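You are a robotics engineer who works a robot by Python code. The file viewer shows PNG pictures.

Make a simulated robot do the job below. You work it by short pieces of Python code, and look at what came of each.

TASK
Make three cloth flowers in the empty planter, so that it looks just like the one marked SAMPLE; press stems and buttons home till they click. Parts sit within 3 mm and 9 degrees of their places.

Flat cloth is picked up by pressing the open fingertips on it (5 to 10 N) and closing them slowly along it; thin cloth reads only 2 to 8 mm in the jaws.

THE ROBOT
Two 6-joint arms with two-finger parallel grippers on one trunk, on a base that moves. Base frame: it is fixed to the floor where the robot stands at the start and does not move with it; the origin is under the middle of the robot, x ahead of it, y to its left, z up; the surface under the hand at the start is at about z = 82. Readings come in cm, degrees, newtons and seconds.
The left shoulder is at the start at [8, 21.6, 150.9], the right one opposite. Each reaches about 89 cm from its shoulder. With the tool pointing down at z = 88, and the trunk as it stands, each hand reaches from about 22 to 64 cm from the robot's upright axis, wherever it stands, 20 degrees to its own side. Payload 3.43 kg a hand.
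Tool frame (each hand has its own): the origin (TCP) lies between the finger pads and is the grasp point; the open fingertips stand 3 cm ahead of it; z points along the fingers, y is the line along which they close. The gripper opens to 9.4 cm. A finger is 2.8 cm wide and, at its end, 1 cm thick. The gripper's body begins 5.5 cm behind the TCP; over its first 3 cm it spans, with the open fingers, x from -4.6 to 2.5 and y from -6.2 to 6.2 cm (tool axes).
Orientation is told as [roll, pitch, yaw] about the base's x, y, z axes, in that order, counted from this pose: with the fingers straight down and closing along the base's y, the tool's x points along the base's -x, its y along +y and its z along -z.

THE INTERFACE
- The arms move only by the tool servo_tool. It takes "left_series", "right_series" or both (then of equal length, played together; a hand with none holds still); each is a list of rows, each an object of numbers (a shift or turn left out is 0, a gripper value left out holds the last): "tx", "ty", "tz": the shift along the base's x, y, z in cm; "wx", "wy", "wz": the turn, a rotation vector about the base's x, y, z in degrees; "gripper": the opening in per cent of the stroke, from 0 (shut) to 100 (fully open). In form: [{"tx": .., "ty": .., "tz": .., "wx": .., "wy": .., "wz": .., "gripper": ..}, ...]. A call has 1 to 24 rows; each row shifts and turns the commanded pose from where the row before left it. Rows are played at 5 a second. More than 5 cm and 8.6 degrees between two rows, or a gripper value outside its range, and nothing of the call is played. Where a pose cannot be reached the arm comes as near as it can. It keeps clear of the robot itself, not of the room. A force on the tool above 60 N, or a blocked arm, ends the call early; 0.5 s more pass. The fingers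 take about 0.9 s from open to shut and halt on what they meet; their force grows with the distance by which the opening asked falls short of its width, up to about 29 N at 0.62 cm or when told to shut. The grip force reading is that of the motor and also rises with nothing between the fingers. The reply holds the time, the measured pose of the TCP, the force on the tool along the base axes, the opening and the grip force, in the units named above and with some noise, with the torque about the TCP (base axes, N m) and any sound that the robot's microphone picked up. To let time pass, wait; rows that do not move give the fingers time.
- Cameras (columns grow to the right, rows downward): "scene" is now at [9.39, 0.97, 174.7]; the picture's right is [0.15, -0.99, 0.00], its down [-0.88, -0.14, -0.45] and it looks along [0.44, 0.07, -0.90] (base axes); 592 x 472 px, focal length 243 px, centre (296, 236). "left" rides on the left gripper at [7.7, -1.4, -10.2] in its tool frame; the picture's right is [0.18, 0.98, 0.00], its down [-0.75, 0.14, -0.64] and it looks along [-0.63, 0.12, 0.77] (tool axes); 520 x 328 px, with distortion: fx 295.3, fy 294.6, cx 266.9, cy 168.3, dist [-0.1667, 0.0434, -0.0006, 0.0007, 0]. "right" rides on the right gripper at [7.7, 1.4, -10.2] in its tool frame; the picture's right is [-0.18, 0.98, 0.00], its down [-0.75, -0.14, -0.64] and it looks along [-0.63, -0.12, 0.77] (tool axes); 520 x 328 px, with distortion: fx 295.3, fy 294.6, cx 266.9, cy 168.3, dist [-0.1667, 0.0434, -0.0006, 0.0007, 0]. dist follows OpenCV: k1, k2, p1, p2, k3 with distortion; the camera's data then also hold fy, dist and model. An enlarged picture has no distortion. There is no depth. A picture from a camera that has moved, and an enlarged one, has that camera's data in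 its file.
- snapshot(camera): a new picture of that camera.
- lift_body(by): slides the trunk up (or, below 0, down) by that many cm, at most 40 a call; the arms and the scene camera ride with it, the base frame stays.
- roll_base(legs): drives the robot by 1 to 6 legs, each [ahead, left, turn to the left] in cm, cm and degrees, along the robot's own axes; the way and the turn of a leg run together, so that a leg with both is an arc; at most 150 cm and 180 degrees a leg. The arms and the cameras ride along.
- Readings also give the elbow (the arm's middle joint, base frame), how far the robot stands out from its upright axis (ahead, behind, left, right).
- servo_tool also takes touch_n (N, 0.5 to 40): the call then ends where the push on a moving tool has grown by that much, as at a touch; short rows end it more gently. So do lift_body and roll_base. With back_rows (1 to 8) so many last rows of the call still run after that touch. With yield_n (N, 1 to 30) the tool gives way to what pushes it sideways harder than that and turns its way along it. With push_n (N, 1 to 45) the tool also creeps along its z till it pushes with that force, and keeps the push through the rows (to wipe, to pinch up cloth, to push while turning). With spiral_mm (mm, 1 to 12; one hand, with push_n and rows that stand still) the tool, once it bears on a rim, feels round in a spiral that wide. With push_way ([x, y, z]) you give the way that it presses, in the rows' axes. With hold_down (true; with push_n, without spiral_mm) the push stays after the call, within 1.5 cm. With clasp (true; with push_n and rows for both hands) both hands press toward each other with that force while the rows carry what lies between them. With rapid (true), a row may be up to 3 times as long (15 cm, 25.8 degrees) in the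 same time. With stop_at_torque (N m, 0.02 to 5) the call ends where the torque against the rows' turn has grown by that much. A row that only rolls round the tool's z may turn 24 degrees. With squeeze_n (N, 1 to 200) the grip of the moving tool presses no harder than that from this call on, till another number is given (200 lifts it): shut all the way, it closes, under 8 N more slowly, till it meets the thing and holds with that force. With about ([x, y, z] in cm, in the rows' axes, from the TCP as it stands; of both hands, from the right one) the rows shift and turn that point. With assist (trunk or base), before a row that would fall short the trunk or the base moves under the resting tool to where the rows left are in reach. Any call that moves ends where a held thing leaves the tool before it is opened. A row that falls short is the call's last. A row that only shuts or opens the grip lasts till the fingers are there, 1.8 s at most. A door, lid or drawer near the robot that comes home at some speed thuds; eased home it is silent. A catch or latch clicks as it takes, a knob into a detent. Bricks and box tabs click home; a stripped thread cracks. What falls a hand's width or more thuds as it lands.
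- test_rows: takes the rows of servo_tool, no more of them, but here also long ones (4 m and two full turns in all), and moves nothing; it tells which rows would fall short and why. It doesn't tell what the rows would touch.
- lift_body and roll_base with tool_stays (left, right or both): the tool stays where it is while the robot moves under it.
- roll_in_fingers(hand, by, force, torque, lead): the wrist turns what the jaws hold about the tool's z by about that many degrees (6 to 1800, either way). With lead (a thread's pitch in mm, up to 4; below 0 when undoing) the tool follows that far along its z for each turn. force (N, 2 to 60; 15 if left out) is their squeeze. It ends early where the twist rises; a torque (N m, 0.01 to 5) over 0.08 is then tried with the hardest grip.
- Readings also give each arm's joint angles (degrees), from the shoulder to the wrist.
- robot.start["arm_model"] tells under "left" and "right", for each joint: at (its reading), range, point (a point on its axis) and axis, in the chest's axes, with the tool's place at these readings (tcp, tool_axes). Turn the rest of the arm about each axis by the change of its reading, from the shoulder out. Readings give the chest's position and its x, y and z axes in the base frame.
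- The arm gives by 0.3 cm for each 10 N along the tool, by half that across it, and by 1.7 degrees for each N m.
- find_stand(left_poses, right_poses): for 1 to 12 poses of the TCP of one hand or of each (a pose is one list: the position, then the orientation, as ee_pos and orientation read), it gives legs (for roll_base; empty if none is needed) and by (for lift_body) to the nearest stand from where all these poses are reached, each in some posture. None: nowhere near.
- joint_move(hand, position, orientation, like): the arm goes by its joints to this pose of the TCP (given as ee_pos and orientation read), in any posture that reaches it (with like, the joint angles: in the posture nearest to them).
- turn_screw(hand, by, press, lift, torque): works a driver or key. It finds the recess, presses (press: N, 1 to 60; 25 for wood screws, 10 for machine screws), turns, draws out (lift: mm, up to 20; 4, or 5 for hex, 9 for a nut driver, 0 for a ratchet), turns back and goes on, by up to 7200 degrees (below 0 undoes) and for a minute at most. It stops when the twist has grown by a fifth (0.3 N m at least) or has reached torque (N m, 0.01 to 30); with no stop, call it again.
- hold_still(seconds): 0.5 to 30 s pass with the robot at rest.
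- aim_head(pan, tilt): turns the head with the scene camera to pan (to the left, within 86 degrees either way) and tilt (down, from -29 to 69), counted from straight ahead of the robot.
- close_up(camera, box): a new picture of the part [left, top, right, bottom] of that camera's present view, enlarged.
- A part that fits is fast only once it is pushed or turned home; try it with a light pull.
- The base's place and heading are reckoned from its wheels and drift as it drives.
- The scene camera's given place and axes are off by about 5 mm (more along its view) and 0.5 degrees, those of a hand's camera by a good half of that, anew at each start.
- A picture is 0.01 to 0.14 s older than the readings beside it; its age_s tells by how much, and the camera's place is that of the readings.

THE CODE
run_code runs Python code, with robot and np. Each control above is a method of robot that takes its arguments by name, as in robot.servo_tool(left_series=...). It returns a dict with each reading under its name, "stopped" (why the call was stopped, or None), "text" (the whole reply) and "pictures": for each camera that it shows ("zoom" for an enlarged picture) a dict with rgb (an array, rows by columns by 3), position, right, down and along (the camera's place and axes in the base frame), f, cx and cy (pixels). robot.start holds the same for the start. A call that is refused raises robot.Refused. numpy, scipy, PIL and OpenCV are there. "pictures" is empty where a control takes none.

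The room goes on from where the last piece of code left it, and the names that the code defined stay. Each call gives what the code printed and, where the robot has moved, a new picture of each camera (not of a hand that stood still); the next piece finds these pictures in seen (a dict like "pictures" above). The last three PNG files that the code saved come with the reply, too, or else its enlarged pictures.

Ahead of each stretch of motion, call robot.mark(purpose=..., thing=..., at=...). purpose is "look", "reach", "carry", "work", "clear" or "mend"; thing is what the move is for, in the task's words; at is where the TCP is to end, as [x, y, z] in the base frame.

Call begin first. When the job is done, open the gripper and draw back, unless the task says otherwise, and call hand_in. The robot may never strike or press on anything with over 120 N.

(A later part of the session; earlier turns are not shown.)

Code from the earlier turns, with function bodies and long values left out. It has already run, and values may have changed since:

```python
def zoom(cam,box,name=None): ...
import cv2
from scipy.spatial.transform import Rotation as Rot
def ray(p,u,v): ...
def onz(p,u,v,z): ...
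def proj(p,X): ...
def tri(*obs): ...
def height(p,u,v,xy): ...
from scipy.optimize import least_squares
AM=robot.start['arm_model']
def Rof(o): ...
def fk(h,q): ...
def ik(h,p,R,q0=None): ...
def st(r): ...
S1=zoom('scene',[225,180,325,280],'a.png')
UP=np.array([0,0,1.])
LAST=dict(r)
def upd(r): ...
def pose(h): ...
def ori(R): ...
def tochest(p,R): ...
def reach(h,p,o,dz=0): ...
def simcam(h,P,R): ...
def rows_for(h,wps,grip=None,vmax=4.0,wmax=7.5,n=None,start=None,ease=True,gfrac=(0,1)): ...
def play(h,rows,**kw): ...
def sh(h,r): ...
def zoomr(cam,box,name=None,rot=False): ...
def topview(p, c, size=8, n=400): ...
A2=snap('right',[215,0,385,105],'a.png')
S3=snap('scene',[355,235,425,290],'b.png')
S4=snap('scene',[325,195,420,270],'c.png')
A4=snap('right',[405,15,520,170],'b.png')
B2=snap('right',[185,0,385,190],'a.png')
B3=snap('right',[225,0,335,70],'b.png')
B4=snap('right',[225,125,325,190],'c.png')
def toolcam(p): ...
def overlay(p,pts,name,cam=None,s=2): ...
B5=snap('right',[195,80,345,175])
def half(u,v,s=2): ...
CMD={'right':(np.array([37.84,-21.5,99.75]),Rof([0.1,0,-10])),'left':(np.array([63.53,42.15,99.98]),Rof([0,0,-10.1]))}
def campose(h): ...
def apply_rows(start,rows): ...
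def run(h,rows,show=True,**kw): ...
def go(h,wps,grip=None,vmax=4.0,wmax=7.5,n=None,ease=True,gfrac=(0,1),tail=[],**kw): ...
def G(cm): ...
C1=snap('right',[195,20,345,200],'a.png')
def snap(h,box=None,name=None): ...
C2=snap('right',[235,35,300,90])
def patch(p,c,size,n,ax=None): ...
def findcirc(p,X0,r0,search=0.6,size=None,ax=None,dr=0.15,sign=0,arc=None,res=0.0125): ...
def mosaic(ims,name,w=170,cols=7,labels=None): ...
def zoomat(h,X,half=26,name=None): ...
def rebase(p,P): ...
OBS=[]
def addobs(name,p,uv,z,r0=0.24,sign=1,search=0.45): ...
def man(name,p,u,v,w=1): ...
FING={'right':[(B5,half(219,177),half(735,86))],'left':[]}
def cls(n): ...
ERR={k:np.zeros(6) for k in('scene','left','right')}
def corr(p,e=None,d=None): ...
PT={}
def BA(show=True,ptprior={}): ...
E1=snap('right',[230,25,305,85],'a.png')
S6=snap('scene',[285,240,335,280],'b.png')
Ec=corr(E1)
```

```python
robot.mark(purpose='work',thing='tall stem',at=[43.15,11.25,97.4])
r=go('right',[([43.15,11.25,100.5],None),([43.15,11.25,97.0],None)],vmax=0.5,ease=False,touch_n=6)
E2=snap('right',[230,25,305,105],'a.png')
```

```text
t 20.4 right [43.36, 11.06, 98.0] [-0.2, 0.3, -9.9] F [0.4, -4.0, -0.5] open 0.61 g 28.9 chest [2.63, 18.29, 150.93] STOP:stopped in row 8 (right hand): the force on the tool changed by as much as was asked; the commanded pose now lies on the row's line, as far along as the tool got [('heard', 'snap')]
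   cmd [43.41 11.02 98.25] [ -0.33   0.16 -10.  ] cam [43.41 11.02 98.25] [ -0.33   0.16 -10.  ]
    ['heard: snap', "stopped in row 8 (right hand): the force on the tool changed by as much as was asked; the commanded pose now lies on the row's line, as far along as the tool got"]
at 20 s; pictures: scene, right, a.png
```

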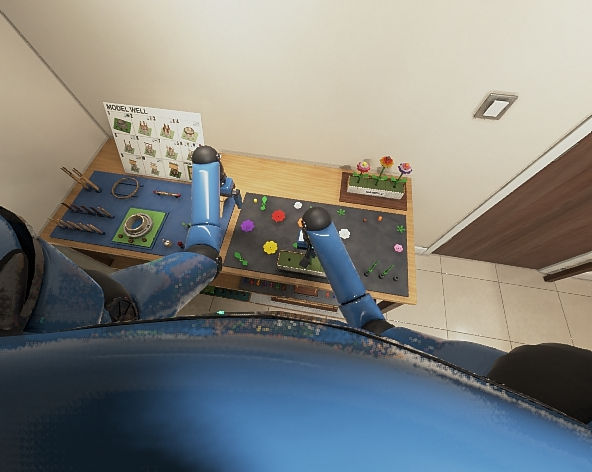

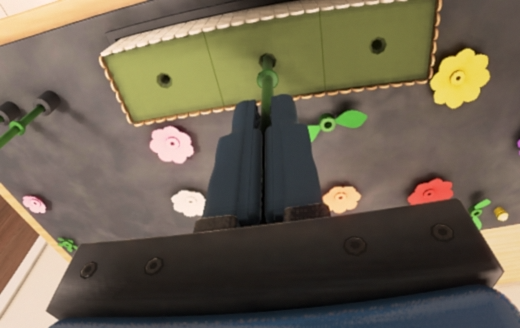

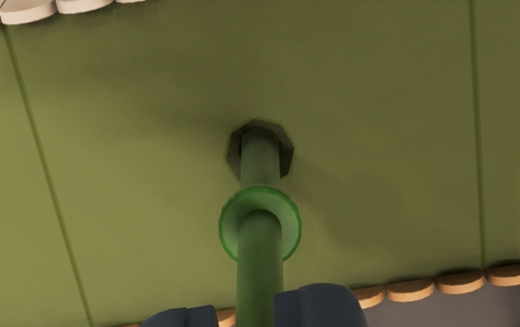

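```python
robot.mark(purpose='work',thing='tall stem',at=[43.15,11.2,97.7])
r=run('right',[dict(ty=-0.04,tz=-0.15)]+[dict(tz=-0.15)]*4,touch_n=10)
r=run('right',[dict(tz=0.12)]*6,touch_n=float(np.clip(r['right_force'][2],0,20))+3)
```

```text
t 21.8 right [43.36, 11.06, 98.0] [-0.1, 0.3, -9.9] F [0.5, -2.6, 2.1] open 0.61 g 29.0 chest [2.61, 18.33, 150.92] STOP:stopped in row 5 (right hand): the force on the tool changed by as much as was asked; the commanded pose now lies on the row's line, as far along as the tool got []
   cmd [43.41 11.02 98.24] [ -0.27   0.17 -10.01] cam [43.41 11.02 98.24] [ -0.27   0.17 -10.01]
    ["stopped in row 5 (right hand): the force on the tool changed by as much as was asked; the commanded pose now lies on the row's line, as far along as the tool got"]
t 23.1 right [43.23, 11.14, 98.15] [-0.2, -0.1, -9.9] F [1.0, -2.7, -0.1] open 0.61 g 29.1 chest [2.84, 18.45, 150.78] STOP:stopped in row 4 (right hand): the force on the tool changed by as much as was asked; the commanded pose now lies on the row's line, as far along as the tool got []
   cmd [43.29 11.08 98.07] [-0.22 -0.26 -9.93] cam [43.29 11.08 98.07] [-0.22 -0.26 -9.93]
    ["stopped in row 4 (right hand): the force on the tool changed by as much as was asked; the commanded pose now lies on the row's line, as far along as the tool got"]
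at 23 s; pictures: scene
```

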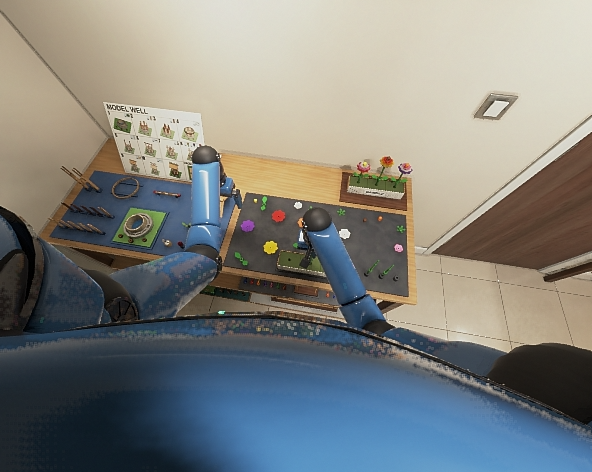

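```python
robot.mark(purpose='clear',thing='tall stem',at=[43.2,11.15,104.2])
r=run('right',[G(3.5)],show=False)
r=go('right',[([43.25,11.15,104.2],[0,0,-10])],vmax=2.5)
F1p=snap('right',[215,15,325,185],'a.png')
F2p=snap('right',[230,125,305,180],'b.png')
S7=snap('scene',[350,240,410,290],'c.png')
```

```text
t 25.0 right [43.21, 11.22, 104.34] [-0.1, 0.3, -9.9] F [0.1, -0.8, 0.3] open 3.5 g 0.0 chest [2.79, 18.5, 150.78]  []
   cmd [ 43.25  11.15 104.2 ] [  0.   0. -10.] cam [ 43.09  11.15 104.27] [-0.2   0.2  -9.93]
at 25 s; pictures: scene, right, a.png, b.png, c.png
```

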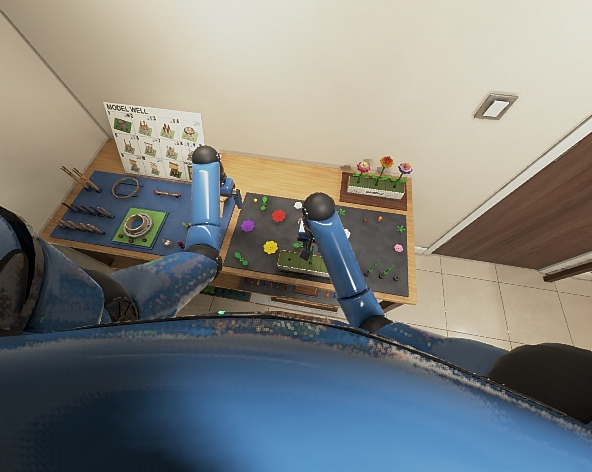

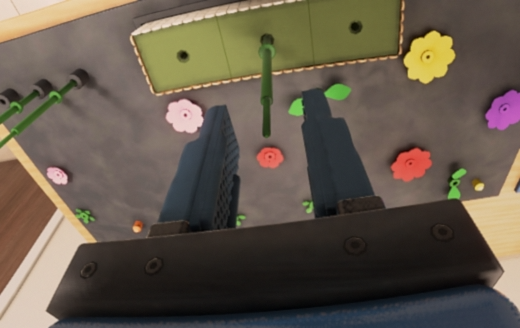

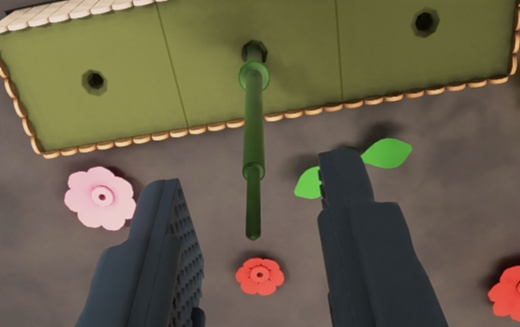

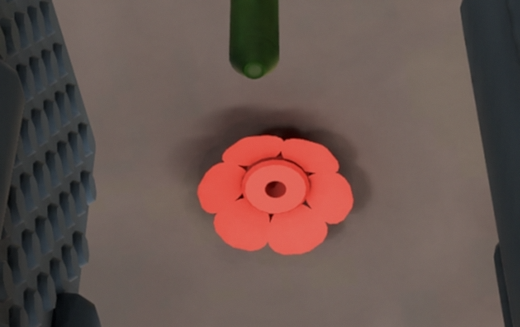

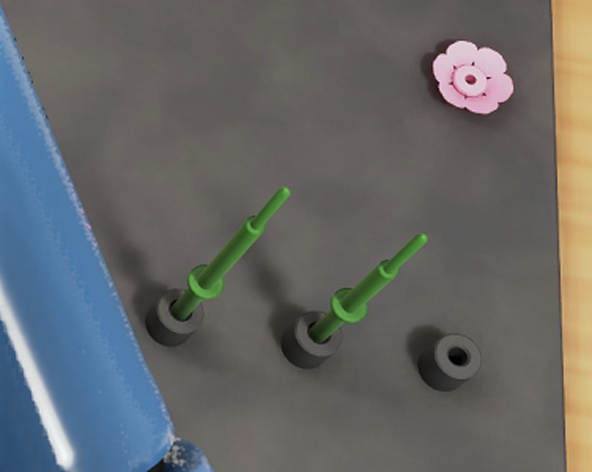

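```python
Fc=corr(F2p); print('tip',height(Fc,254,70,PT['h2']),'shoulder',height(corr(F1p),254,171,PT['h2']),'collar',height(corr(F1p),254,76,PT['h2']))
for n in ('redS','pinkM','h1','h3','yellowL','redL'):
    Z=zoomat('right',PT[n]); addobs(n,Z,proj(corr(Z),PT[n]),PT[n][2],0.65 if n[0]=='h' else .24)
man('hold3',S7,457,356,.5); man('hold1',S7,178,311,.4); man('hold1',B2,452,44,.3); man('tip1',S7,286,190,.5); man('tip1',A4,296,89,.4); man('tip2',S7,424,237,.5)
D_=BA(False); print({n:PT[n] for n in('hold1','tip1','tip2','hold3','h1','h2','h3','redS')})
robot.mark(purpose='reach',thing='medium stem',at=[39.15,-10.5,94.6])
r=go('right',[([46.3,10.5,104.3],None),([46,3,104],None),([40.2,-9.3,103.2],None),([39.15,-10.5,101.5],None),([39.15,-10.5,97.8],None)],vmax=3.5)
H1=snap('right',[205,20,335,185],'a.png')
```

```text
tip [ 42.95  11.17 103.11] shoulder [42.95 11.18 99.45] collar [42.95 11.17 90.55]
{'hold1': array([ 39.35, -10.47,  84.93]), 'tip1': array([ 39.27, -10.49,  99.02]), 'tip2': array([ 38.22, -15.92,  96.82]), 'hold3': array([ 37.2 , -21.33,  85.02]), 'h1': array([44.55, 19.1 , 87.35]), 'h2': array([42.94, 11.21, 87.35]), 'h3': array([41.42,  3.39, 87.35]), 'redS': array([57.84,  6.02, 83.97])}
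t 27.8 right [39.12, -10.23, 97.59] [0.2, 0.3, -9.9] F [-0.3, -0.5, -0.3] open 3.5 g 0.1 chest [2.83, 18.48, 150.78]  []
   cmd [ 39.15 -10.5   97.8 ] [  0.   0. -10.] cam [ 39.09 -10.53  97.72] [ 0.08  0.28 -9.9 ]
at 28 s; pictures: scene, right, a.png
```

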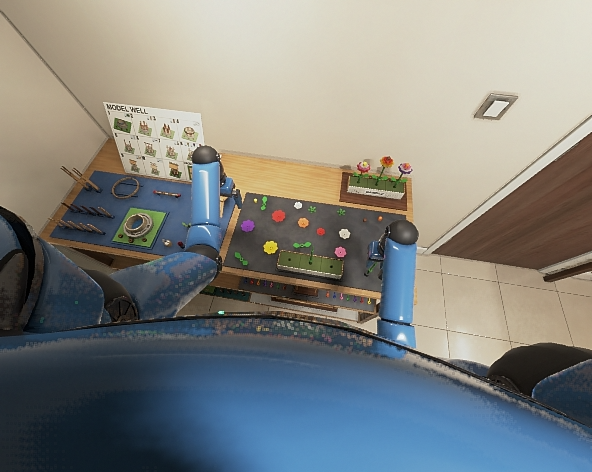

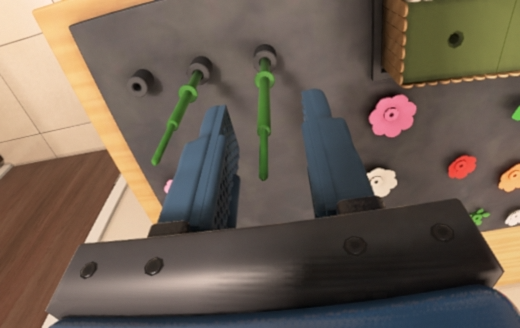

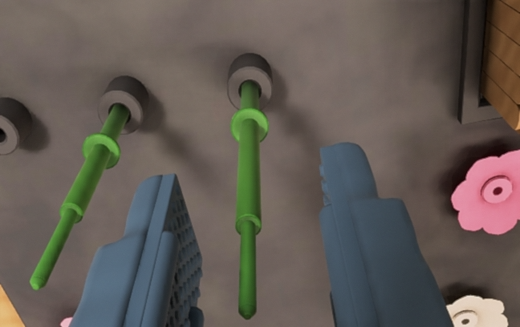

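```python
def tc(p): return corr(toolcam(p))
def intool(p,u,v,z):
    X=onz(corr(p),u,v,z); return p['R'].T@(X-p['P'])
for n,uv,z in [('tip',(247,314),99.05),('sh',(248,224),95.4),('col',(250,125),89.0),('hold',(249,90),85.0)]:
    print(n,onz(corr(H1),*uv,z),intool(H1,*uv,z))
man('hold1',H1,249,90,.5); man('tip1',H1,247,314,.5); man('tip2',H1,36,284,.5); man('hold2',H1,120,113,.5); man('hold2',S7,315,332,.5); man('hold2',B2,335,64,.4)
for n in ('pinkM','h3','redS'):
    Z=zoomat('right',PT[n]); addobs(n,Z,proj(corr(Z),PT[n]),PT[n][2],0.65 if n[0]=='h' else .24)
off=intool(H1,248,224,95.4); tgt=CMD['right'][0]+H1['R']@np.array([off[0],off[1],0]); tgt[2]=94.6; print(tgt)
if abs(off[1])<0.4 and abs(off[0])<0.6:
    r=go('right',[(tgt,None)],grip=1.6,vmax=1.5,tail=[G(0),{}])
    H2=snap('right',[230,35,305,110],'a.png')
```

```text
tip [ 39.25 -10.77  99.05] [-0.14 -0.25 -1.25]
sh [ 39.27 -10.77  95.4 ] [-0.17 -0.25  2.4 ]
col [ 39.2  -10.71  89.  ] [-0.12 -0.21  8.8 ]
hold [ 39.33 -10.81  85.  ] [-0.29 -0.29 12.8 ]
[ 39.28 -10.78  94.6 ]
t 29.7 right [39.27, -10.77, 94.57] [0.1, 0.4, -9.9] F [0.2, 0.8, -0.6] open 0.58 g 28.5 chest [2.8, 18.49, 150.78]  []
   cmd [ 39.28 -10.78  94.6 ] [  0.   0. -10.] cam [ 39.26 -10.71  94.66] [ 0.16  0.37 -9.96]
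at 30 s; pictures: scene, right, a.png
```

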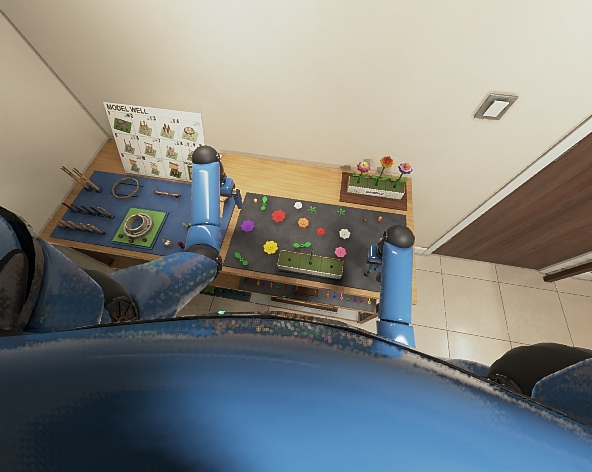

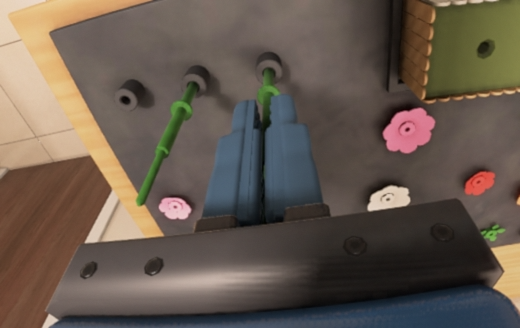

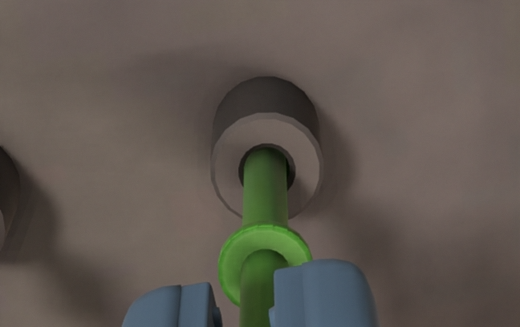

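```python
off=intool(H2,266,170,85.0); print(off)
tgt=PT['h3']-H2['R']@np.array([off[0],off[1],0]); tgt[2]=99.55; print(tgt)
robot.mark(purpose='carry',thing='medium stem',at=tgt.tolist())
p0=CMD['right'][0]
r=go('right',[(p0+[0,0,3.2],None),(p0+[0.4,2,5.8],None),(tgt+[-0.2,-1.5,1.2],None),(tgt,None)],vmax=3.0)
I1=snap('right',[230,30,305,95],'a.png')
```

```text
[-0.02  0.1   9.6 ]
[41.38  3.29 99.55]
t 32.0 right [41.32, 3.64, 99.77] [0.0, 0.4, -9.9] F [0.7, 0.2, 0.4] open 0.58 g 29.1 chest [2.71, 18.56, 150.84]  []
   cmd [41.38  3.29 99.55] [  0.   0. -10.] cam [41.26  3.46 99.82] [ 0.13  0.3  -9.92]
at 32 s; pictures: scene, right, a.png
```

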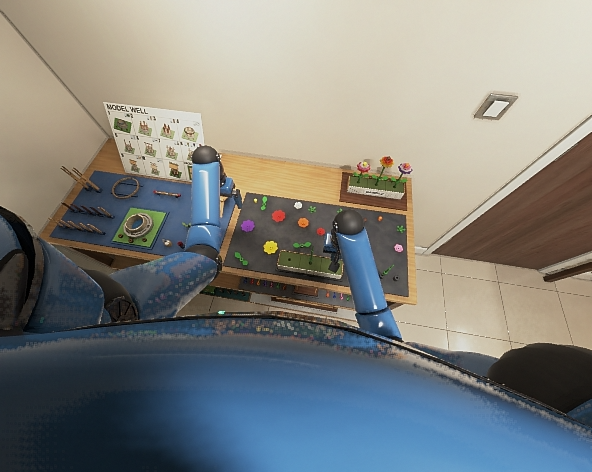

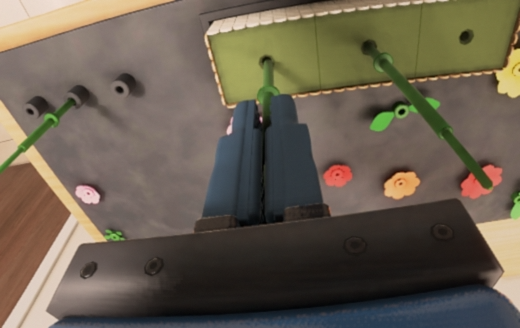

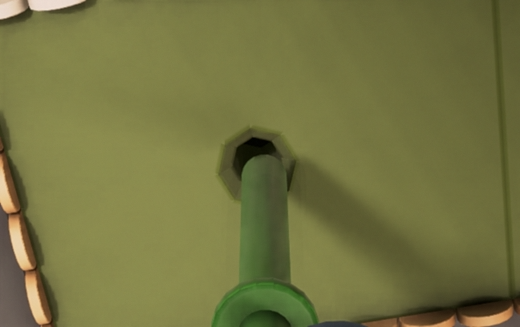

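```python
I2=zoomat('right',[42.95,11.17,103.1],name='b.png')
hole=onz(corr(I1),256,165,87.35); foot=onz(corr(I1),264,176,88.0); d=hole-foot; d[2]=0; print(hole,foot,d)
tgt=CMD['right'][0]+d
robot.mark(purpose='work',thing='medium stem',at=[tgt[0],tgt[1],96.4])
r=go('right',[(tgt-[0,0,.5],None),(tgt-[0,0,4.0],None)],vmax=0.5,ease=False,touch_n=12)
if r.get('heard'):
    r=run('right',[dict(tz=0.12)]*6,touch_n=float(np.clip(r['right_force'][2],0,20))+3)
I3=snap('right',[230,30,305,110],'a.png')
```

```text
[41.41  3.24 87.35] [41.41  3.37 88.  ] [ 0.01 -0.13  0.  ]
t 34.4 right [41.5, 3.21, 96.52] [0.0, 0.3, -9.8] F [2.9, -0.8, 1.3] open 0.58 g 29.2 chest [2.6, 18.43, 150.8] STOP:stopped in row 9 (right hand): the force on the tool changed by as much as was asked; the commanded pose now lies on the row's line, as far along as the tool got [('heard', 'snap')]
   cmd [41.41  3.2  96.5 ] [ 0.01  0.32 -9.88] cam [41.41  3.2  96.5 ] [ 0.01  0.32 -9.88]
    ['heard: snap', "stopped in row 9 (right hand): the force on the tool changed by as much as was asked; the commanded pose now lies on the row's line, as far along as the tool got"]
t 35.5 right [41.29, 3.37, 96.43] [0.1, 0.0, -9.9] F [2.1, 1.2, -0.6] open 0.58 g 29.5 chest [2.62, 18.44, 150.8] STOP:stopped in row 3 (right hand): the force on the tool changed by as much as was asked; the commanded pose now lies on the row's line, as far along as the tool got []
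   cmd [41.38  3.31 96.5 ] [ 0.06 -0.08 -9.86] cam [41.38  3.31 96.5 ] [ 0.06 -0.08 -9.86]
    ["stopped in row 3 (right hand): the force on the tool changed by as much as was asked; the commanded pose now lies on the row's line, as far along as the tool got"]
at 35 s; pictures: scene, right, b.png, a.png
```

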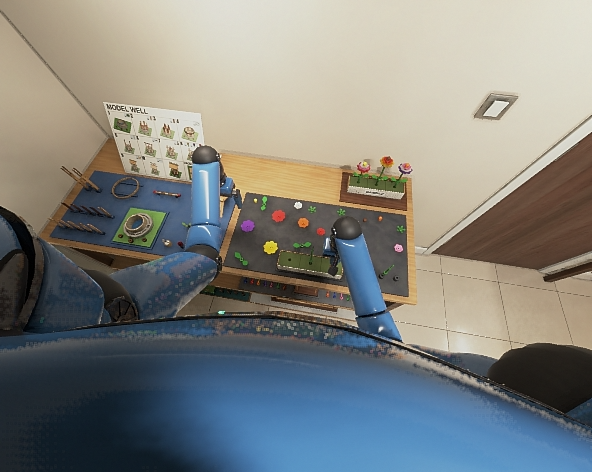

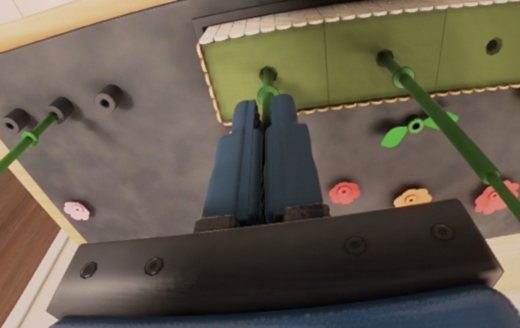

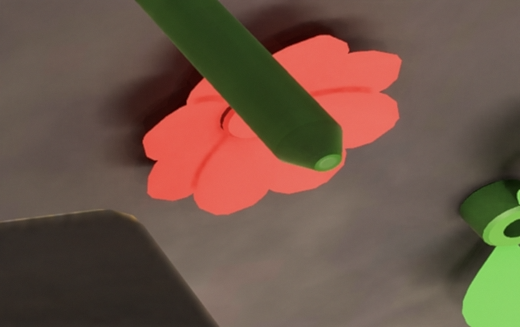

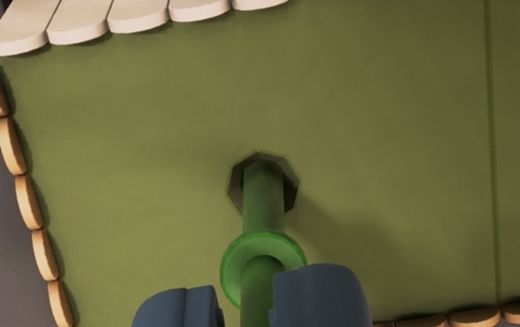

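```python
man('T2',I2,328,162,.7); man('T2',F2p,254,70,.7)
robot.mark(purpose='clear',thing='medium stem',at=[41.4,3.3,103])
r=run('right',[G(3.0)],show=False)
r=go('right',[([41.4,3.3,103.0],[0,0,-10])],vmax=2.5)
J1=zoomat('right',[41.42,3.39,100.7],name='b.png'); J2=zoomat('right',[42.95,11.17,103.1],name='c.png')
D_=BA(False); print({n:PT[n] for n in('hold2','tip2','T2','h1','h2','h3')})
robot.mark(purpose='reach',thing='short stem',at=[38.25,-16.0,92.3])
r=go('right',[([44.2,2.6,104.0],None),([42.5,-7,103],None),([38.6,-15.2,101.3],None),([38.25,-16.0,99.5],None),([38.25,-16.0,95.5],None)],vmax=3.5)
K1=snap('right',[205,30,335,195],'a.png')
```

```text
t 37.2 right [41.29, 3.02, 103.09] [0.1, 0.4, -9.9] F [0.2, -0.8, 0.1] open 3.01 g 0.1 chest [2.65, 18.44, 150.77]  []
   cmd [ 41.4   3.3 103. ] [  0.   0. -10.] cam [ 41.18   3.03 103.18] [  0.05   0.28 -10.  ]
{'hold2': array([ 38.23, -15.99,  85.09]), 'tip2': array([ 38.18, -15.94,  96.86]), 'T2': array([ 43.14,  11.09, 102.93]), 'h1': array([44.53, 19.08, 87.37]), 'h2': array([42.93, 11.18, 87.37]), 'h3': array([41.4 ,  3.36, 87.37])}
t 39.9 right [38.03, -15.9, 95.3] [0.1, 0.5, -9.9] F [-0.6, 1.4, 0.3] open 3.01 g 0.0 chest [2.62, 18.42, 150.77]  []
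   cmd [ 38.25 -16.    95.5 ] [  0.   0. -10.] cam [ 38.14 -16.02  95.31] [ 0.13  0.44 -9.85]
at 40 s; pictures: scene, right, b.png, c.png, a.png
```

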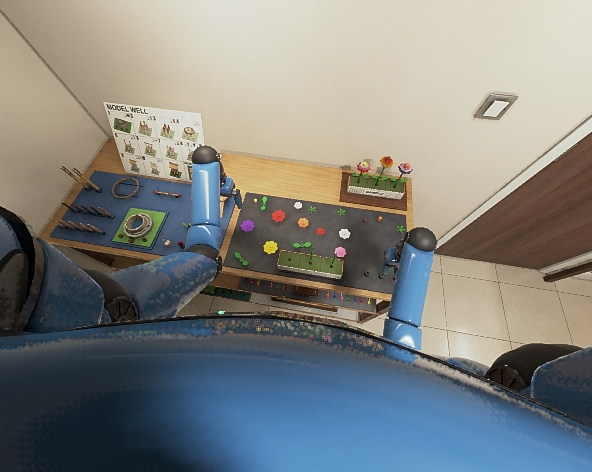

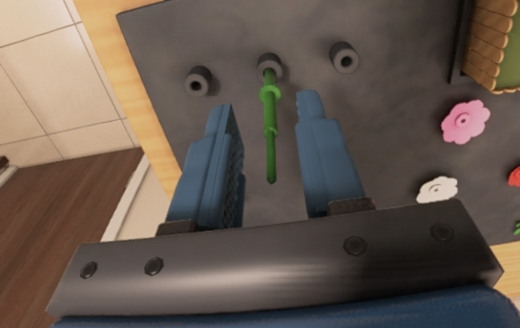

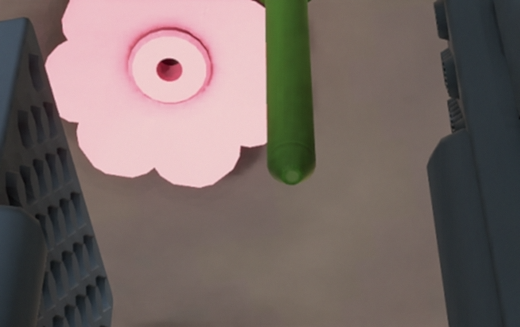

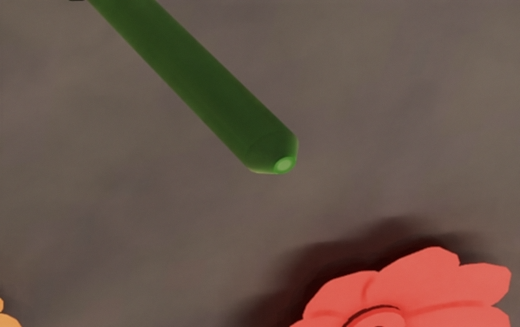

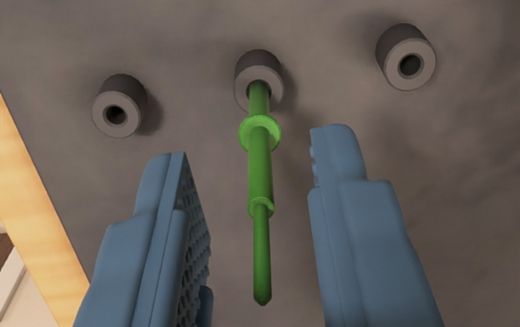

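```python
man('T3',J1,292,176,.7); man('T2',J2,283,164,.7); man('hold2',K1,259,94,.5); man('hold1',K1,410,66,.5); man('hold3',K1,116,115,.5); man('tip2',K1,262,302,.5)
PT['T3']=np.array([41.42,3.39,100.7])
def sync(h,k=0.0):
    P,R=campose(h); Pr,Rr=pose(h); Rm=Rot.from_matrix([R,R,Rr]).mean().as_matrix()
    CMD[h]=(CMD[h][0]*(1-k)+k*(P+Pr)/2,Rm)
off=intool(K1,261,208,93.2); print(off,intool(K1,259,94,85.05))
tgt=CMD['right'][0]+K1['R']@np.array([off[0],off[1],0]); tgt[2]=92.4; print(tgt)
sync('right')
assert abs(off[1])<0.5 and abs(off[0])<0.6
r=go('right',[(tgt,[0,0,-10])],grip=1.6,vmax=1.5,tail=[G(0),{}])
K2=snap('right',[230,45,305,120],'a.png')
```

```text
[-0.3   0.08  2.3 ] [-0.46  0.07 10.45]
[ 38.56 -15.98  92.4 ]
t 41.7 right [38.44, -15.92, 92.3] [0.1, 0.0, -10.4] F [0.4, 0.6, 0.5] open 0.59 g 29.2 chest [2.62, 18.44, 150.77]  []
   cmd [ 38.56 -15.98  92.4 ] [  0.   0. -10.] cam [ 38.4  -15.99  92.26] [  0.04  -0.11 -10.35]
at 42 s; pictures: scene, right, a.png
```

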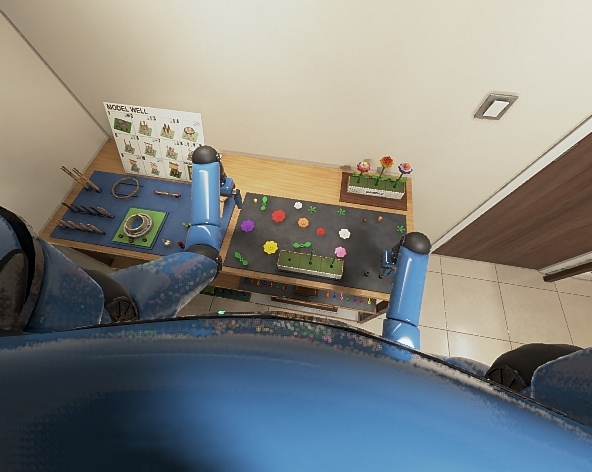

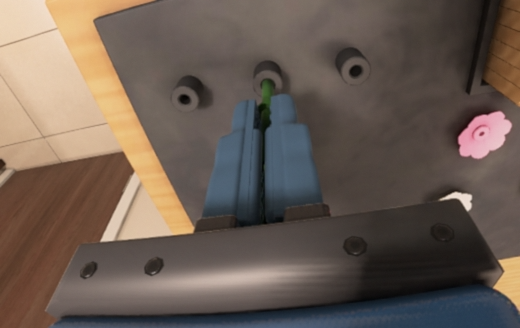

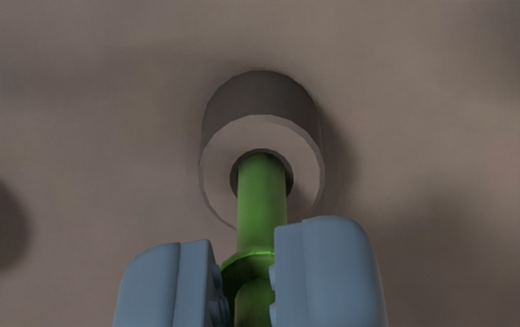

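```python
off=intool(K2,262,177,85.05); print(off)
D_=BA(False); print({n:PT[n] for n in('T2','T3','h1','h2','h3')})
tgt=PT['h1']-K2['R']@np.array([off[0],off[1],0]); tgt[2]=97.4; print(tgt)
robot.mark(purpose='carry',thing='short stem',at=tgt.tolist())
p0=CMD['right'][0]
r=go('right',[(p0+[0,0,3.3],None),(p0+[2.5,2.5,6.5],None),([46.5,-1,100.3],None),([49.3,11,100.3],None),([48,18,99.6],None),(tgt+[0.5,0,0.8],None),(tgt,None)],vmax=3.8)
L1=snap('right',[230,40,305,105],'a.png')
```

```text
[0.09 0.03 7.35]
code28:48: RuntimeWarning: invalid value encountered in sqrt
  sd=np.sqrt(np.diag(np.linalg.inv(s.jac.T@s.jac)))
{'T2': array([ 43.08,  11.13, 103.03]), 'T3': array([ 41.45,   3.33, 100.9 ]), 'h1': array([44.53, 19.08, 87.38]), 'h2': array([42.93, 11.19, 87.38]), 'h3': array([41.41,  3.36, 87.38])}
[44.61 19.03 97.4 ]
t 45.3 right [44.5, 19.05, 97.43] [0.0, -0.1, -10.4] F [-0.4, 0.0, 0.3] open 0.59 g 28.3 chest [2.63, 18.42, 150.93]  []
   cmd [44.61 19.03 97.4 ] [  0.   0. -10.] cam [44.45 19.05 97.43] [ -0.06  -0.25 -10.33]
at 45 s; pictures: scene, right, a.png
```

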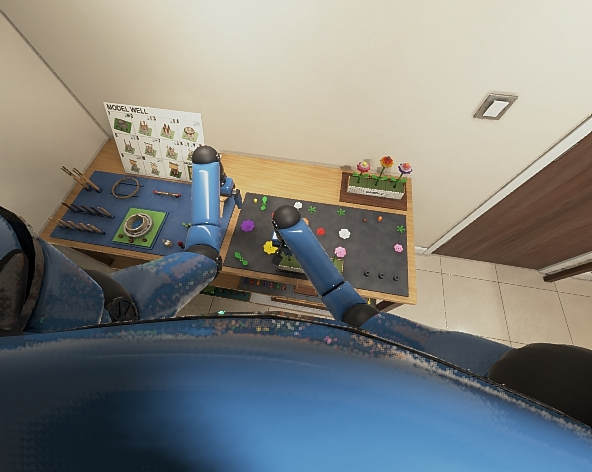

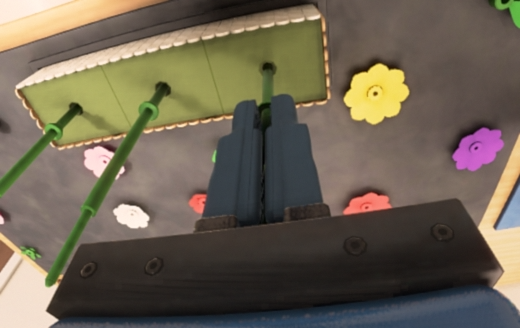

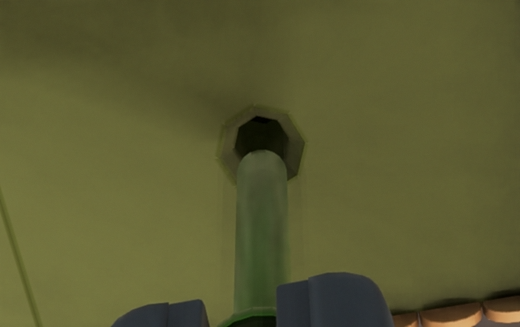

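```python
L2=zoomat('right',PT['T2'],name='b.png')
for n in ('yellowL','purple','whiteM'):
    Z=zoomat('right',PT[n]); addobs(n,Z,proj(corr(Z),PT[n]),PT[n][2],.24)
man('h1',L1,261,147,.5)
hole=onz(corr(L1),261,147,87.38); foot=onz(corr(L1),262,173,88.05); d=hole-foot; d[2]=0; print(hole,foot,d)
tgt=CMD['right'][0]+d
robot.mark(purpose='work',thing='short stem',at=[tgt[0],tgt[1],94.2])
r=go('right',[(tgt-[0,0,.5],None),(tgt-[0,0,4.0],None)],vmax=0.5,ease=False,touch_n=12)
if r.get('heard'):
    r=run('right',[dict(tz=0.12)]*6,touch_n=float(np.clip(r['right_force'][2],0,20))+3)
L3=snap('right',[230,40,305,120],'a.png')
```

```text
[44.49 19.08 87.38] [44.61 19.05 88.05] [-0.12  0.03  0.  ]
t 47.9 right [44.5, 19.14, 94.1] [-0.2, -0.5, -10.2] F [2.3, -3.3, 1.0] open 0.59 g 28.7 chest [2.69, 18.29, 150.77] STOP:stopped in row 9 (right hand): the force on the tool changed by as much as was asked; the commanded pose now lies on the row's line, as far along as the tool got [('heard', 'snap')]
   cmd [44.55 19.07 94.17] [ -0.26  -0.49 -10.3 ] cam [44.55 19.07 94.17] [ -0.26  -0.49 -10.3 ]
    ['heard: snap', "stopped in row 9 (right hand): the force on the tool changed by as much as was asked; the commanded pose now lies on the row's line, as far along as the tool got"]
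t 49.1 right [44.48, 19.13, 94.11] [-0.2, -0.6, -10.2] F [1.6, 0.4, -1.8] open 0.59 g 29.6 chest [2.73, 18.39, 150.89] STOP:stopped in row 3 (right hand): the force on the tool changed by as much as was asked; the commanded pose now lies on the row's line, as far along as the tool got []
   cmd [44.53 19.06 94.17] [ -0.23  -0.55 -10.27] cam [44.53 19.06 94.17] [ -0.23  -0.55 -10.27]
    ["stopped in row 3 (right hand): the force on the tool changed by as much as was asked; the commanded pose now lies on the row's line, as far along as the tool got"]
at 49 s; pictures: scene, right, b.png, a.png
```

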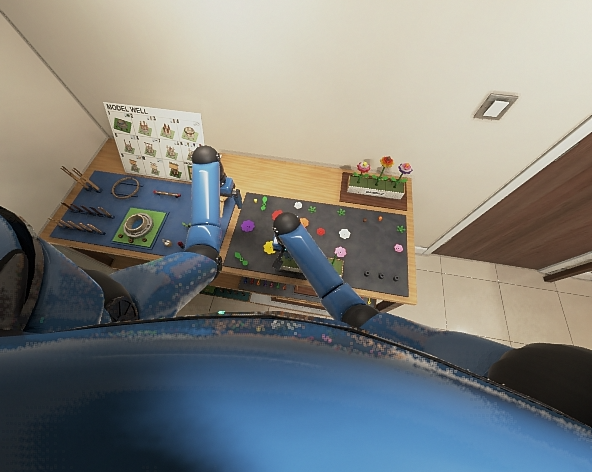

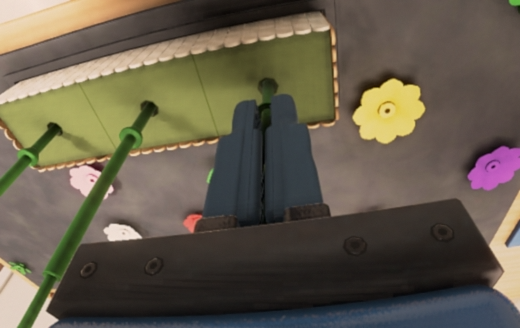

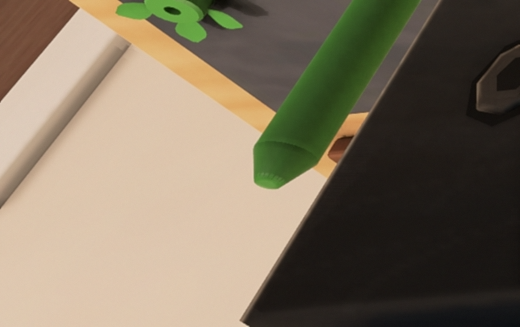

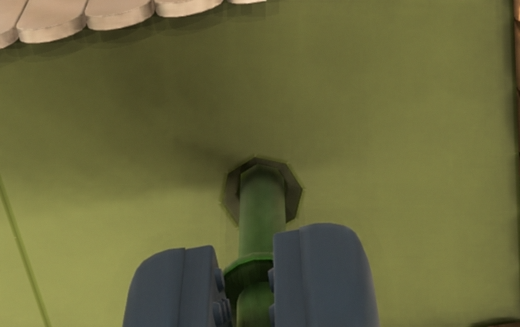

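```python
man('T2',L2,268,182,.5)
robot.mark(purpose='clear',thing='short stem',at=[44.55,19.07,101.5])
r=run('right',[G(3.0)],show=False)
r=go('right',[([44.55,19.07,101.5],[0,0,-10])],vmax=2.5)
M1=zoomat('right',[44.53,19.08,98.5],name='b.png'); M2=zoomat('right',PT['T2'],name='c.png')
from scipy import ndimage as ndi
def yawof(p,c,n,R,dz=0.3,thr=None):
    c=np.array(c,float)+[0,0,dz]; N=300; size=2*R+1.6
    im,_,_=patch(corr(p),c,size,N); f=im.astype(float)
    ring=np.r_[f[0],f[-1],f[:,0],f[:,-1]]; bg=np.median(ring,0)
    v=f.max(2); m=v>(thr or bg.max()+0.35*(np.percentile(v[N//3:2*N//3,N//3:2*N//3],85)-bg.max()))
    m|=(f.max(2)-f.min(2))>55
    yy,xx=np.mgrid[:N,:N]; rr=np.hypot(xx-N/2+.5,yy-N/2+.5)*size/N
    m&=rr<R+0.6; m|=rr<0.95; L,_=ndi.label(m); m=ndi.binary_fill_holes(L==L[N//2,N//2])
    cy,cx=ndi.center_of_mass(m); z=((xx-cx)-1j*(yy-cy))[m]
    a=np.degrees(np.angle((np.abs(z)**2*np.exp(1j*n*np.angle(z))).sum()))/n
    vis=im.copy()
    for k in range(n):
        t=np.radians(a+360*k/n); cv2.line(vis,(int(cx),int(cy)),(int(cx+R/size*N*np.cos(t)),int(cy-R/size*N*np.sin(t))),(0,255,255),1)
    return a,vis
NP={'purple':(8,2.9),'yellowL':(8,2.9),'redL':(8,2.9),'orangeM':(7,2.3),'whiteM':(7,2.3),'pinkM':(7,2.3),'redS':(6,1.7),'whiteS':(6,1.7),'pinkS':(6,1.7),'cal1':(5,1.9),'cal2':(5,1.9),'cal3':(5,1.9),'leaf1':(2,3.8),'leaf2':(2,3.8),'leaf3':(2,3.8)}
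YAW={};vis=[]
for n,(k,R) in NP.items():
    p=S4 if n in('whiteM','pinkM','pinkS','cal2','cal3') else S1
    YAW[n],v=yawof(p,PT[n],k,R); vis.append(v)
print({k:round(v,1) for k,v in YAW.items()})
mosaic(vis,'a.png',w=220,cols=5,labels=list(NP))
```

```text
t 51.0 right [44.52, 19.21, 101.64] [0.3, 0.1, -10.3] F [0.2, -0.5, -0.5] open 3.02 g 0.1 chest [2.59, 18.44, 150.81]  []
   cmd [ 44.55  19.07 101.5 ] [  0.   0. -10.] cam [ 44.46  19.16 101.72] [  0.16   0.11 -10.33]
{'purple': np.float64(5.1), 'yellowL': np.float64(-2.7), 'redL': np.float64(-5.6), 'orangeM': np.float64(-20.0), 'whiteM': np.float64(14.7), 'pinkM': np.float64(-7.5), 'redS': np.float64(-17.3), 'whiteS': np.float64(24.0), 'pinkS': np.float64(-12.0), 'cal1': np.float64(-23.2), 'cal2': np.float64(32.2), 'cal3': np.float64(-4.4), 'leaf1': np.float64(-86.2), 'leaf2': np.float64(13.7), 'leaf3': np.float64(-35.9)}
at 51 s; pictures: scene, right, b.png, c.png, a.png
```

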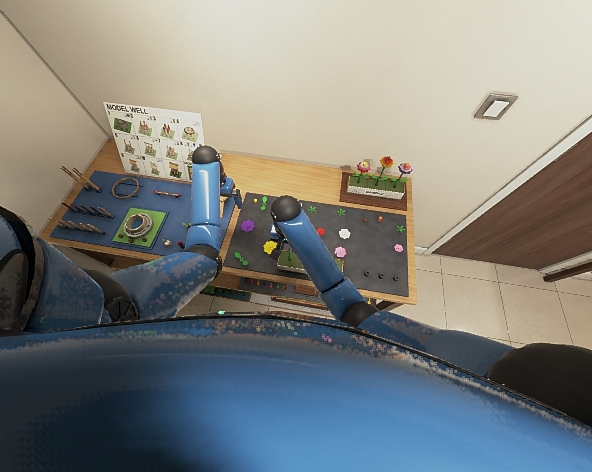

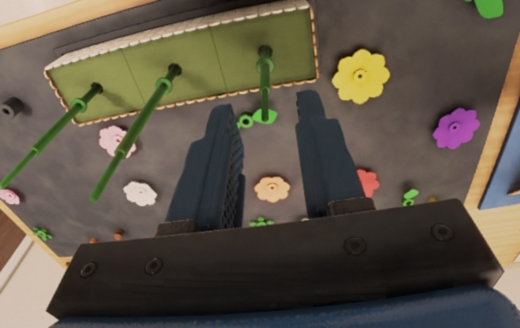

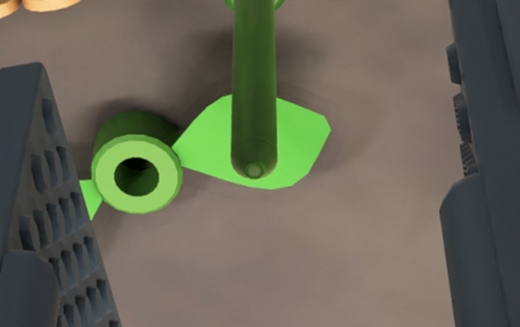

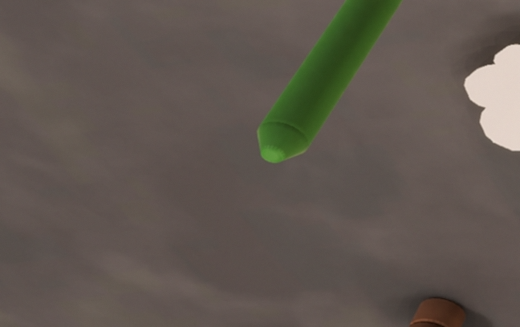

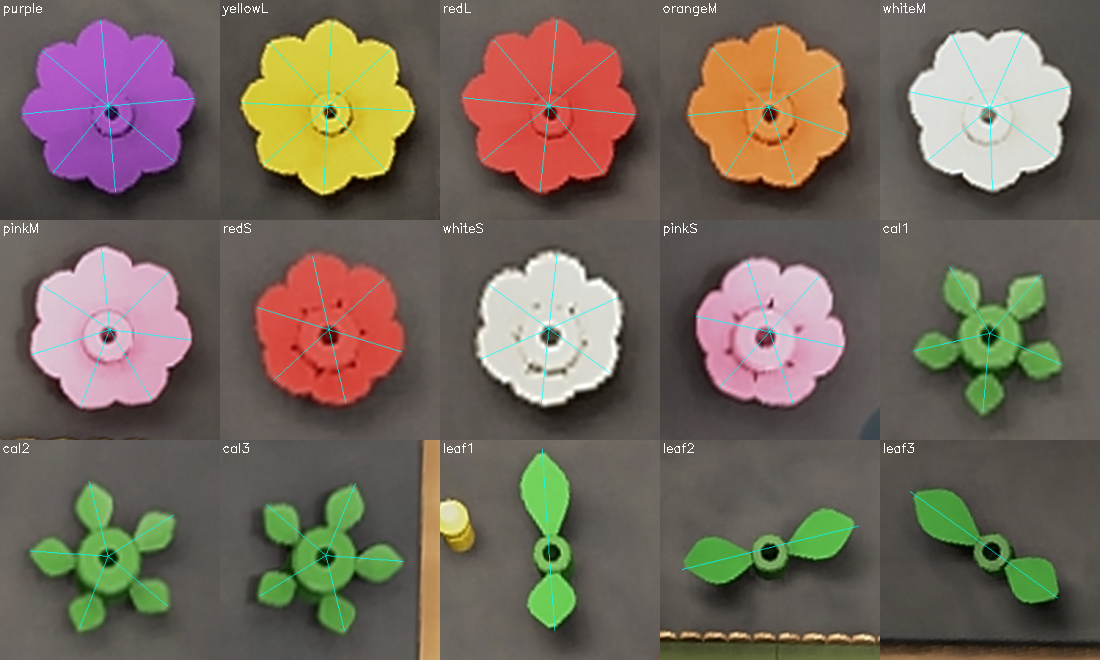

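```python
man('T1',M1,254,170,.7); man('T2',M2,274,155,.7); addobs('leaf2',M1,(136,177),84.3,.41)
PT['T1']=np.array([44.53,19.08,98.5])
D_=BA(False,ptprior={'T1':(98.5,0.3)}); print({n:PT[n] for n in('T1','T2','T3','h1','h2','h3','leaf2','pinkM','cal1')})
CH0=np.array([2.69,18.45,150.83]); CHR=Rot.from_euler('z',-10.1,degrees=True).as_matrix()
def chest(): 
    c=CH0.copy(); c[2]=150.83+LAST['trunk travel left (down, up)'][1]*-1; return c
def shoulder(h): return chest()+CHR@np.array(AM[h]['point'][1])
def ikw(h,p,R,cz=None,q0=None):
    c=chest(); 
    if cz is not None: c[2]=cz
    m=AM[h]; idx=[0,1,3,4,5,6]; rg=np.array(m['range'])[idx]; P=CHR.T@(np.array(p)-c); Q=CHR.T@R
    q0=np.array(LAST[h+'_joint angles'] if q0 is None else q0,float)
    def f(x):
        q=np.zeros(7); q[idx]=x; A,B=fk(h,q); return np.r_[A-P,Rot.from_matrix(B@Q.T).as_rotvec()*30]
    s=least_squares(f,q0[idx],method='lm'); q=np.zeros(7); q[idx]=s.x
    return q,np.linalg.norm(s.fun)
def lean(h,p,deg):
    d=np.array(p)-shoulder(h); d[2]=0; d/=np.linalg.norm(d)
    return Rot.from_rotvec(np.cross(d,UP)*np.radians(deg)).as_matrix()
for h in('right','left'):
    for T in('T1','T2','T3'):
        out=[]
        for t in (0,2,4,6,8):
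            R=lean(h,PT[T],t)@Rof([0,0,-10]); p=PT[T]+[0,0,0.75]-3*R[:,2]
            q,e=ikw(h,p,R); out.append((t,round(q[5],1)))
        print(h,T,round(np.linalg.norm((PT[T]-shoulder(h))[:2]),1),out)
```

```text
{'T1': array([44.58, 18.97, 98.5 ]), 'T2': array([ 42.99,  11.14, 103.15]), 'T3': array([ 40.72,   3.63, 102.16]), 'h1': array([44.53, 19.02, 87.39]), 'h2': array([42.94, 11.14, 87.39]), 'h3': array([41.42,  3.33, 87.39]), 'leaf2': array([51.61, 14.02, 84.47]), 'pinkM': array([48.43, -1.25, 84.07]), 'cal1': array([68.74,  8.99, 84.16])}
right T1 44.4 [(0, np.float64(-107.4)), (2, np.float64(-105.9)), (4, np.float64(-104.3)), (6, np.float64(-102.6)), (8, np.float64(-100.8))]
right T2 39.4 [(0, np.float64(-118.1)), (2, np.float64(-116.4)), (4, np.float64(-114.7)), (6, np.float64(-112.9)), (8, np.float64(-111.0))]
right T3 34.9 [(0, np.float64(-118.0)), (2, np.float64(-116.2)), (4, np.float64(-114.2)), (6, np.float64(-112.2)), (8, np.float64(-110.1))]
left T1 35.9 [(0, np.float64(-111.1)), (2, np.float64(-109.3)), (4, np.float64(-107.4)), (6, np.float64(-105.3)), (8, np.float64(-103.2))]
left T2 39.5 [(0, np.float64(-118.0)), (2, np.float64(-116.4)), (4, np.float64(-114.7)), (6, np.float64(-112.8)), (8, np.float64(-111.0))]
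left T3 43.6 [(0, np.float64(-114.1)), (2, np.float64(-112.5)), (4, np.float64(-111.0)), (6, np.float64(-109.3)), (8, np.float64(-107.5))]
at 51 s; pictures: none, as the robot has not moved
```

```python
PT['T3']=np.array([41.45,3.33,100.8])
def Rz(psi): return Rof([0,0,psi])
sync('right',0.3)
psi=YAW['leaf2']-100.1+180; X=PT['leaf2']; print(psi, ikw('right',X+[0,0,2.3],Rz(psi)))
robot.mark(purpose='reach',thing='leaves',at=[X[0],X[1],86.8])
r=go('right',[([47.5,18.4,102.3],Rz(5)),([51.3,15.2,101.5],Rz(60)),([X[0],X[1],97],Rz(psi)),([X[0],X[1],90.5],Rz(psi))],vmax=3.5,wmax=8)
N1=snap('right',[205,50,335,160],'a.png')
```

```text
93.64733383815701 (array([-32.18,  25.57,   0.  ,  48.05,   0.01, -73.63, -71.58]), np.float64(1.646956655658219e-14))
t 55.7 right [51.34, 13.9, 90.42] [0.0, 0.3, 93.7] F [0.4, 0.4, -0.9] open 3.02 g 0.0 chest [2.61, 18.44, 150.81]  []
   cmd [51.61 14.02 90.5 ] [ 0.    0.   93.65] cam [51.57 13.72 90.52] [ 0.08  0.31 93.63]
at 56 s; pictures: scene, right, a.png
```

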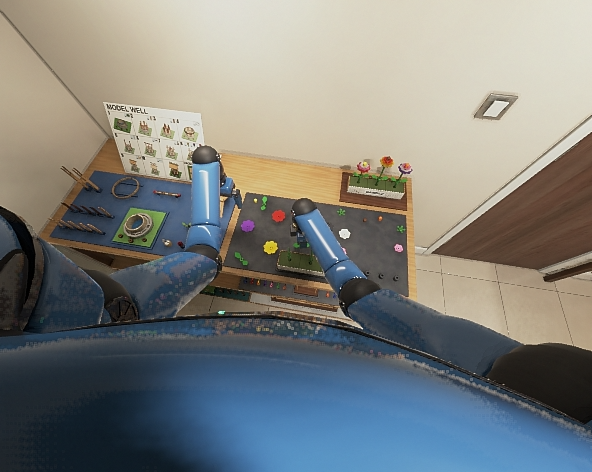

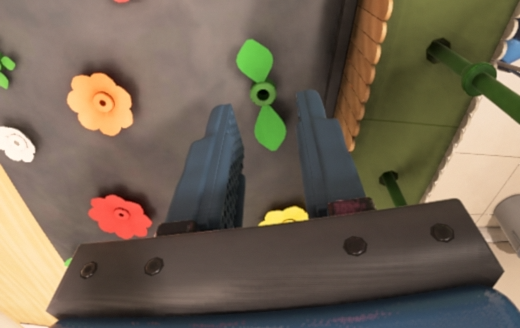

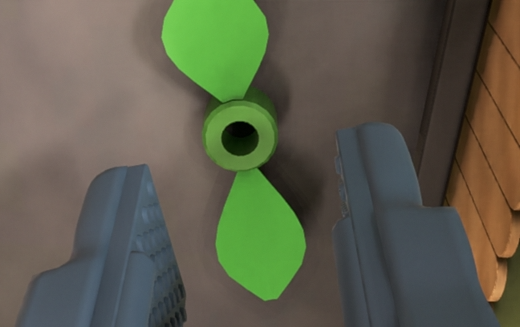

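```python
def see(h,n,r0=None):
    Z=zoomat(h,PT[n]); return addobs(n,Z,proj(corr(Z),PT[n]),PT[n][2],r0 or (.41 if n[:4]=='leaf' else .24),search=0.6),Z
k=len(OBS)
for n in('leaf2','orangeM','redL','whiteS'): f,Z=see('right',n)
mosaic([o['vis'] for o in OBS[k:]],'a.png')
OBS[:]=[o for o in OBS if o['name'] not in('T1',)]
T1keep=PT['T1'].copy()
D_=BA(True,ptprior={'T3':(100.8,0.15)})
f,Z=see('right','leaf2'); OBS.pop()
print(intool(Z,*f['uv'],PT['leaf2'][2]), yawof(snap('right',[195,20,335,165]),onz(corr(Z),*f['uv'],PT['leaf2'][2]),2,3.6,dz=0.0)[0])
```

```text
scene [ 0.21  0.34  0.41 -0.34  0.07 -0.14] sd [0.24 0.28 0.27 0.17 0.15 0.14]
left [-0.  0.  0. -0.  0. -0.] sd [0.2 0.2 0.3 0.3 0.3 0.3]
right [-0.04  0.04  0.11  0.23 -0.15  0.26] sd [0.03 0.09 0.17 0.11 0.1  0.11]
right [ 37.35 -21.35 105.8 ] [-0.02 -0.04  0.16  0.09 -0.09 -0.05]
right [ 37.55 -21.43  96.2 ] [ 0.05  0.01  0.01  0.   -0.01  0.  ]
right [ 37.66 -21.36  96.38] [-0.04  0.   -0.03 -0.    0.01  0.  ]
right [ 37.84 -21.5   99.75] [ 0.04 -0.01 -0.03  0.02 -0.02 -0.03]
right [ 38.25 -16.    95.5 ] [-0.15 -0.   -0.25 -0.1   0.08 -0.01]
right [ 39.15 -10.5   97.8 ] [ 0.06  0.2  -0.02 -0.    0.07  0.01]
right [41.38  3.29 99.55] [ 0.01  0.12  0.1   0.01 -0.01  0.01]
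right [ 41.4   3.3 103. ] [ 0.07 -0.18  0.   -0.01 -0.01 -0.01]
right [ 43.25  11.15 104.2 ] [ 0.02 -0.05  0.09  0.08 -0.02  0.06]
right [ 44.4  11.5 102.3] [ 0.02 -0.04 -0.19 -0.13 -0.03  0.01]
right [ 44.55  19.07 101.5 ] [ 0.01  0.1   0.21  0.04 -0.02  0.02]
right [44.61 19.03 97.4 ] [-0.02  0.   -0.04 -0.03  0.04 -0.02]
right [51.61 14.02 90.5 ] [-0.13 -0.02 -0.03 -0.03  0.02  0.01]
scene [ 11.99  17.75 174.7 ] [-0.01 -0.01  0.01  0.01 -0.01  0.01]
scene [ 12.01  17.77 174.7 ] [ 0.   -0.   -0.01 -0.01  0.    0.  ]
scene [ 12.01  17.8  174.7 ] [-0.    0.    0.01  0.01 -0.   -0.01]
scene [ 12.11  18.01 174.69] [ 0.   -0.   -0.03 -0.01  0.01  0.  ]
{'T2': (np.float64(103.06), np.float64(0.19)), 'T3': (np.float64(100.8), np.float64(0.15)), 'cal': (np.float64(84.02), np.float64(0.26)), 'hold1': (np.float64(85.17), np.float64(0.23)), 'hold2': (np.float64(85.11), np.float64(0.24)), 'hold3': (np.float64(85.09), np.float64(0.25)), 'leaf': (np.float64(84.26), np.float64(0.2)), 'pet': (np.float64(83.95), np.float64(0.2)), 'pl': (np.float64(87.28), np.float64(0.19)), 'tip1': (np.float64(99.03), np.float64(0.19)), 'tip2': (np.float64(96.78), np.float64(0.19)), 'tip3': (np.float64(101.53), np.float64(0.26))}
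res [0.5 0.2 0.4 0.1 0.9 0.3 0.3 0.1 2.4 0.3 0.3 0.7 0.1 0.2 0.4 0.2 0.  0.6 0.4 0.2 0.2 0.4 0.2 0.  0.3 0.1 0.  0.8 0.6 0.4 0.4 0.1 0.  0.3 0.5 0.2 0.8
 0.8 0.8 1.  0.1 0.4 0.6 0.3 0.9 2.8 0.4 0.5 0.1 0.6 0.5 0.9 0.6 1.  0.2 0.6 0.8 0.5 0.2 0.1 0.7 0.7 0.1 0.5 0.4 1.1 3.8 0.3 0.  0.4 0.1 0.1 0.  0.1
 2.6 0.8 0.1 0.8 0.8 0.2 0.5 5.3 0.1 0.1 0.3 0.1 0.2 0.2 0. ]
[-0.05 -0.29  6.24] 25.683069721448295
at 56 s; pictures: a.png
```

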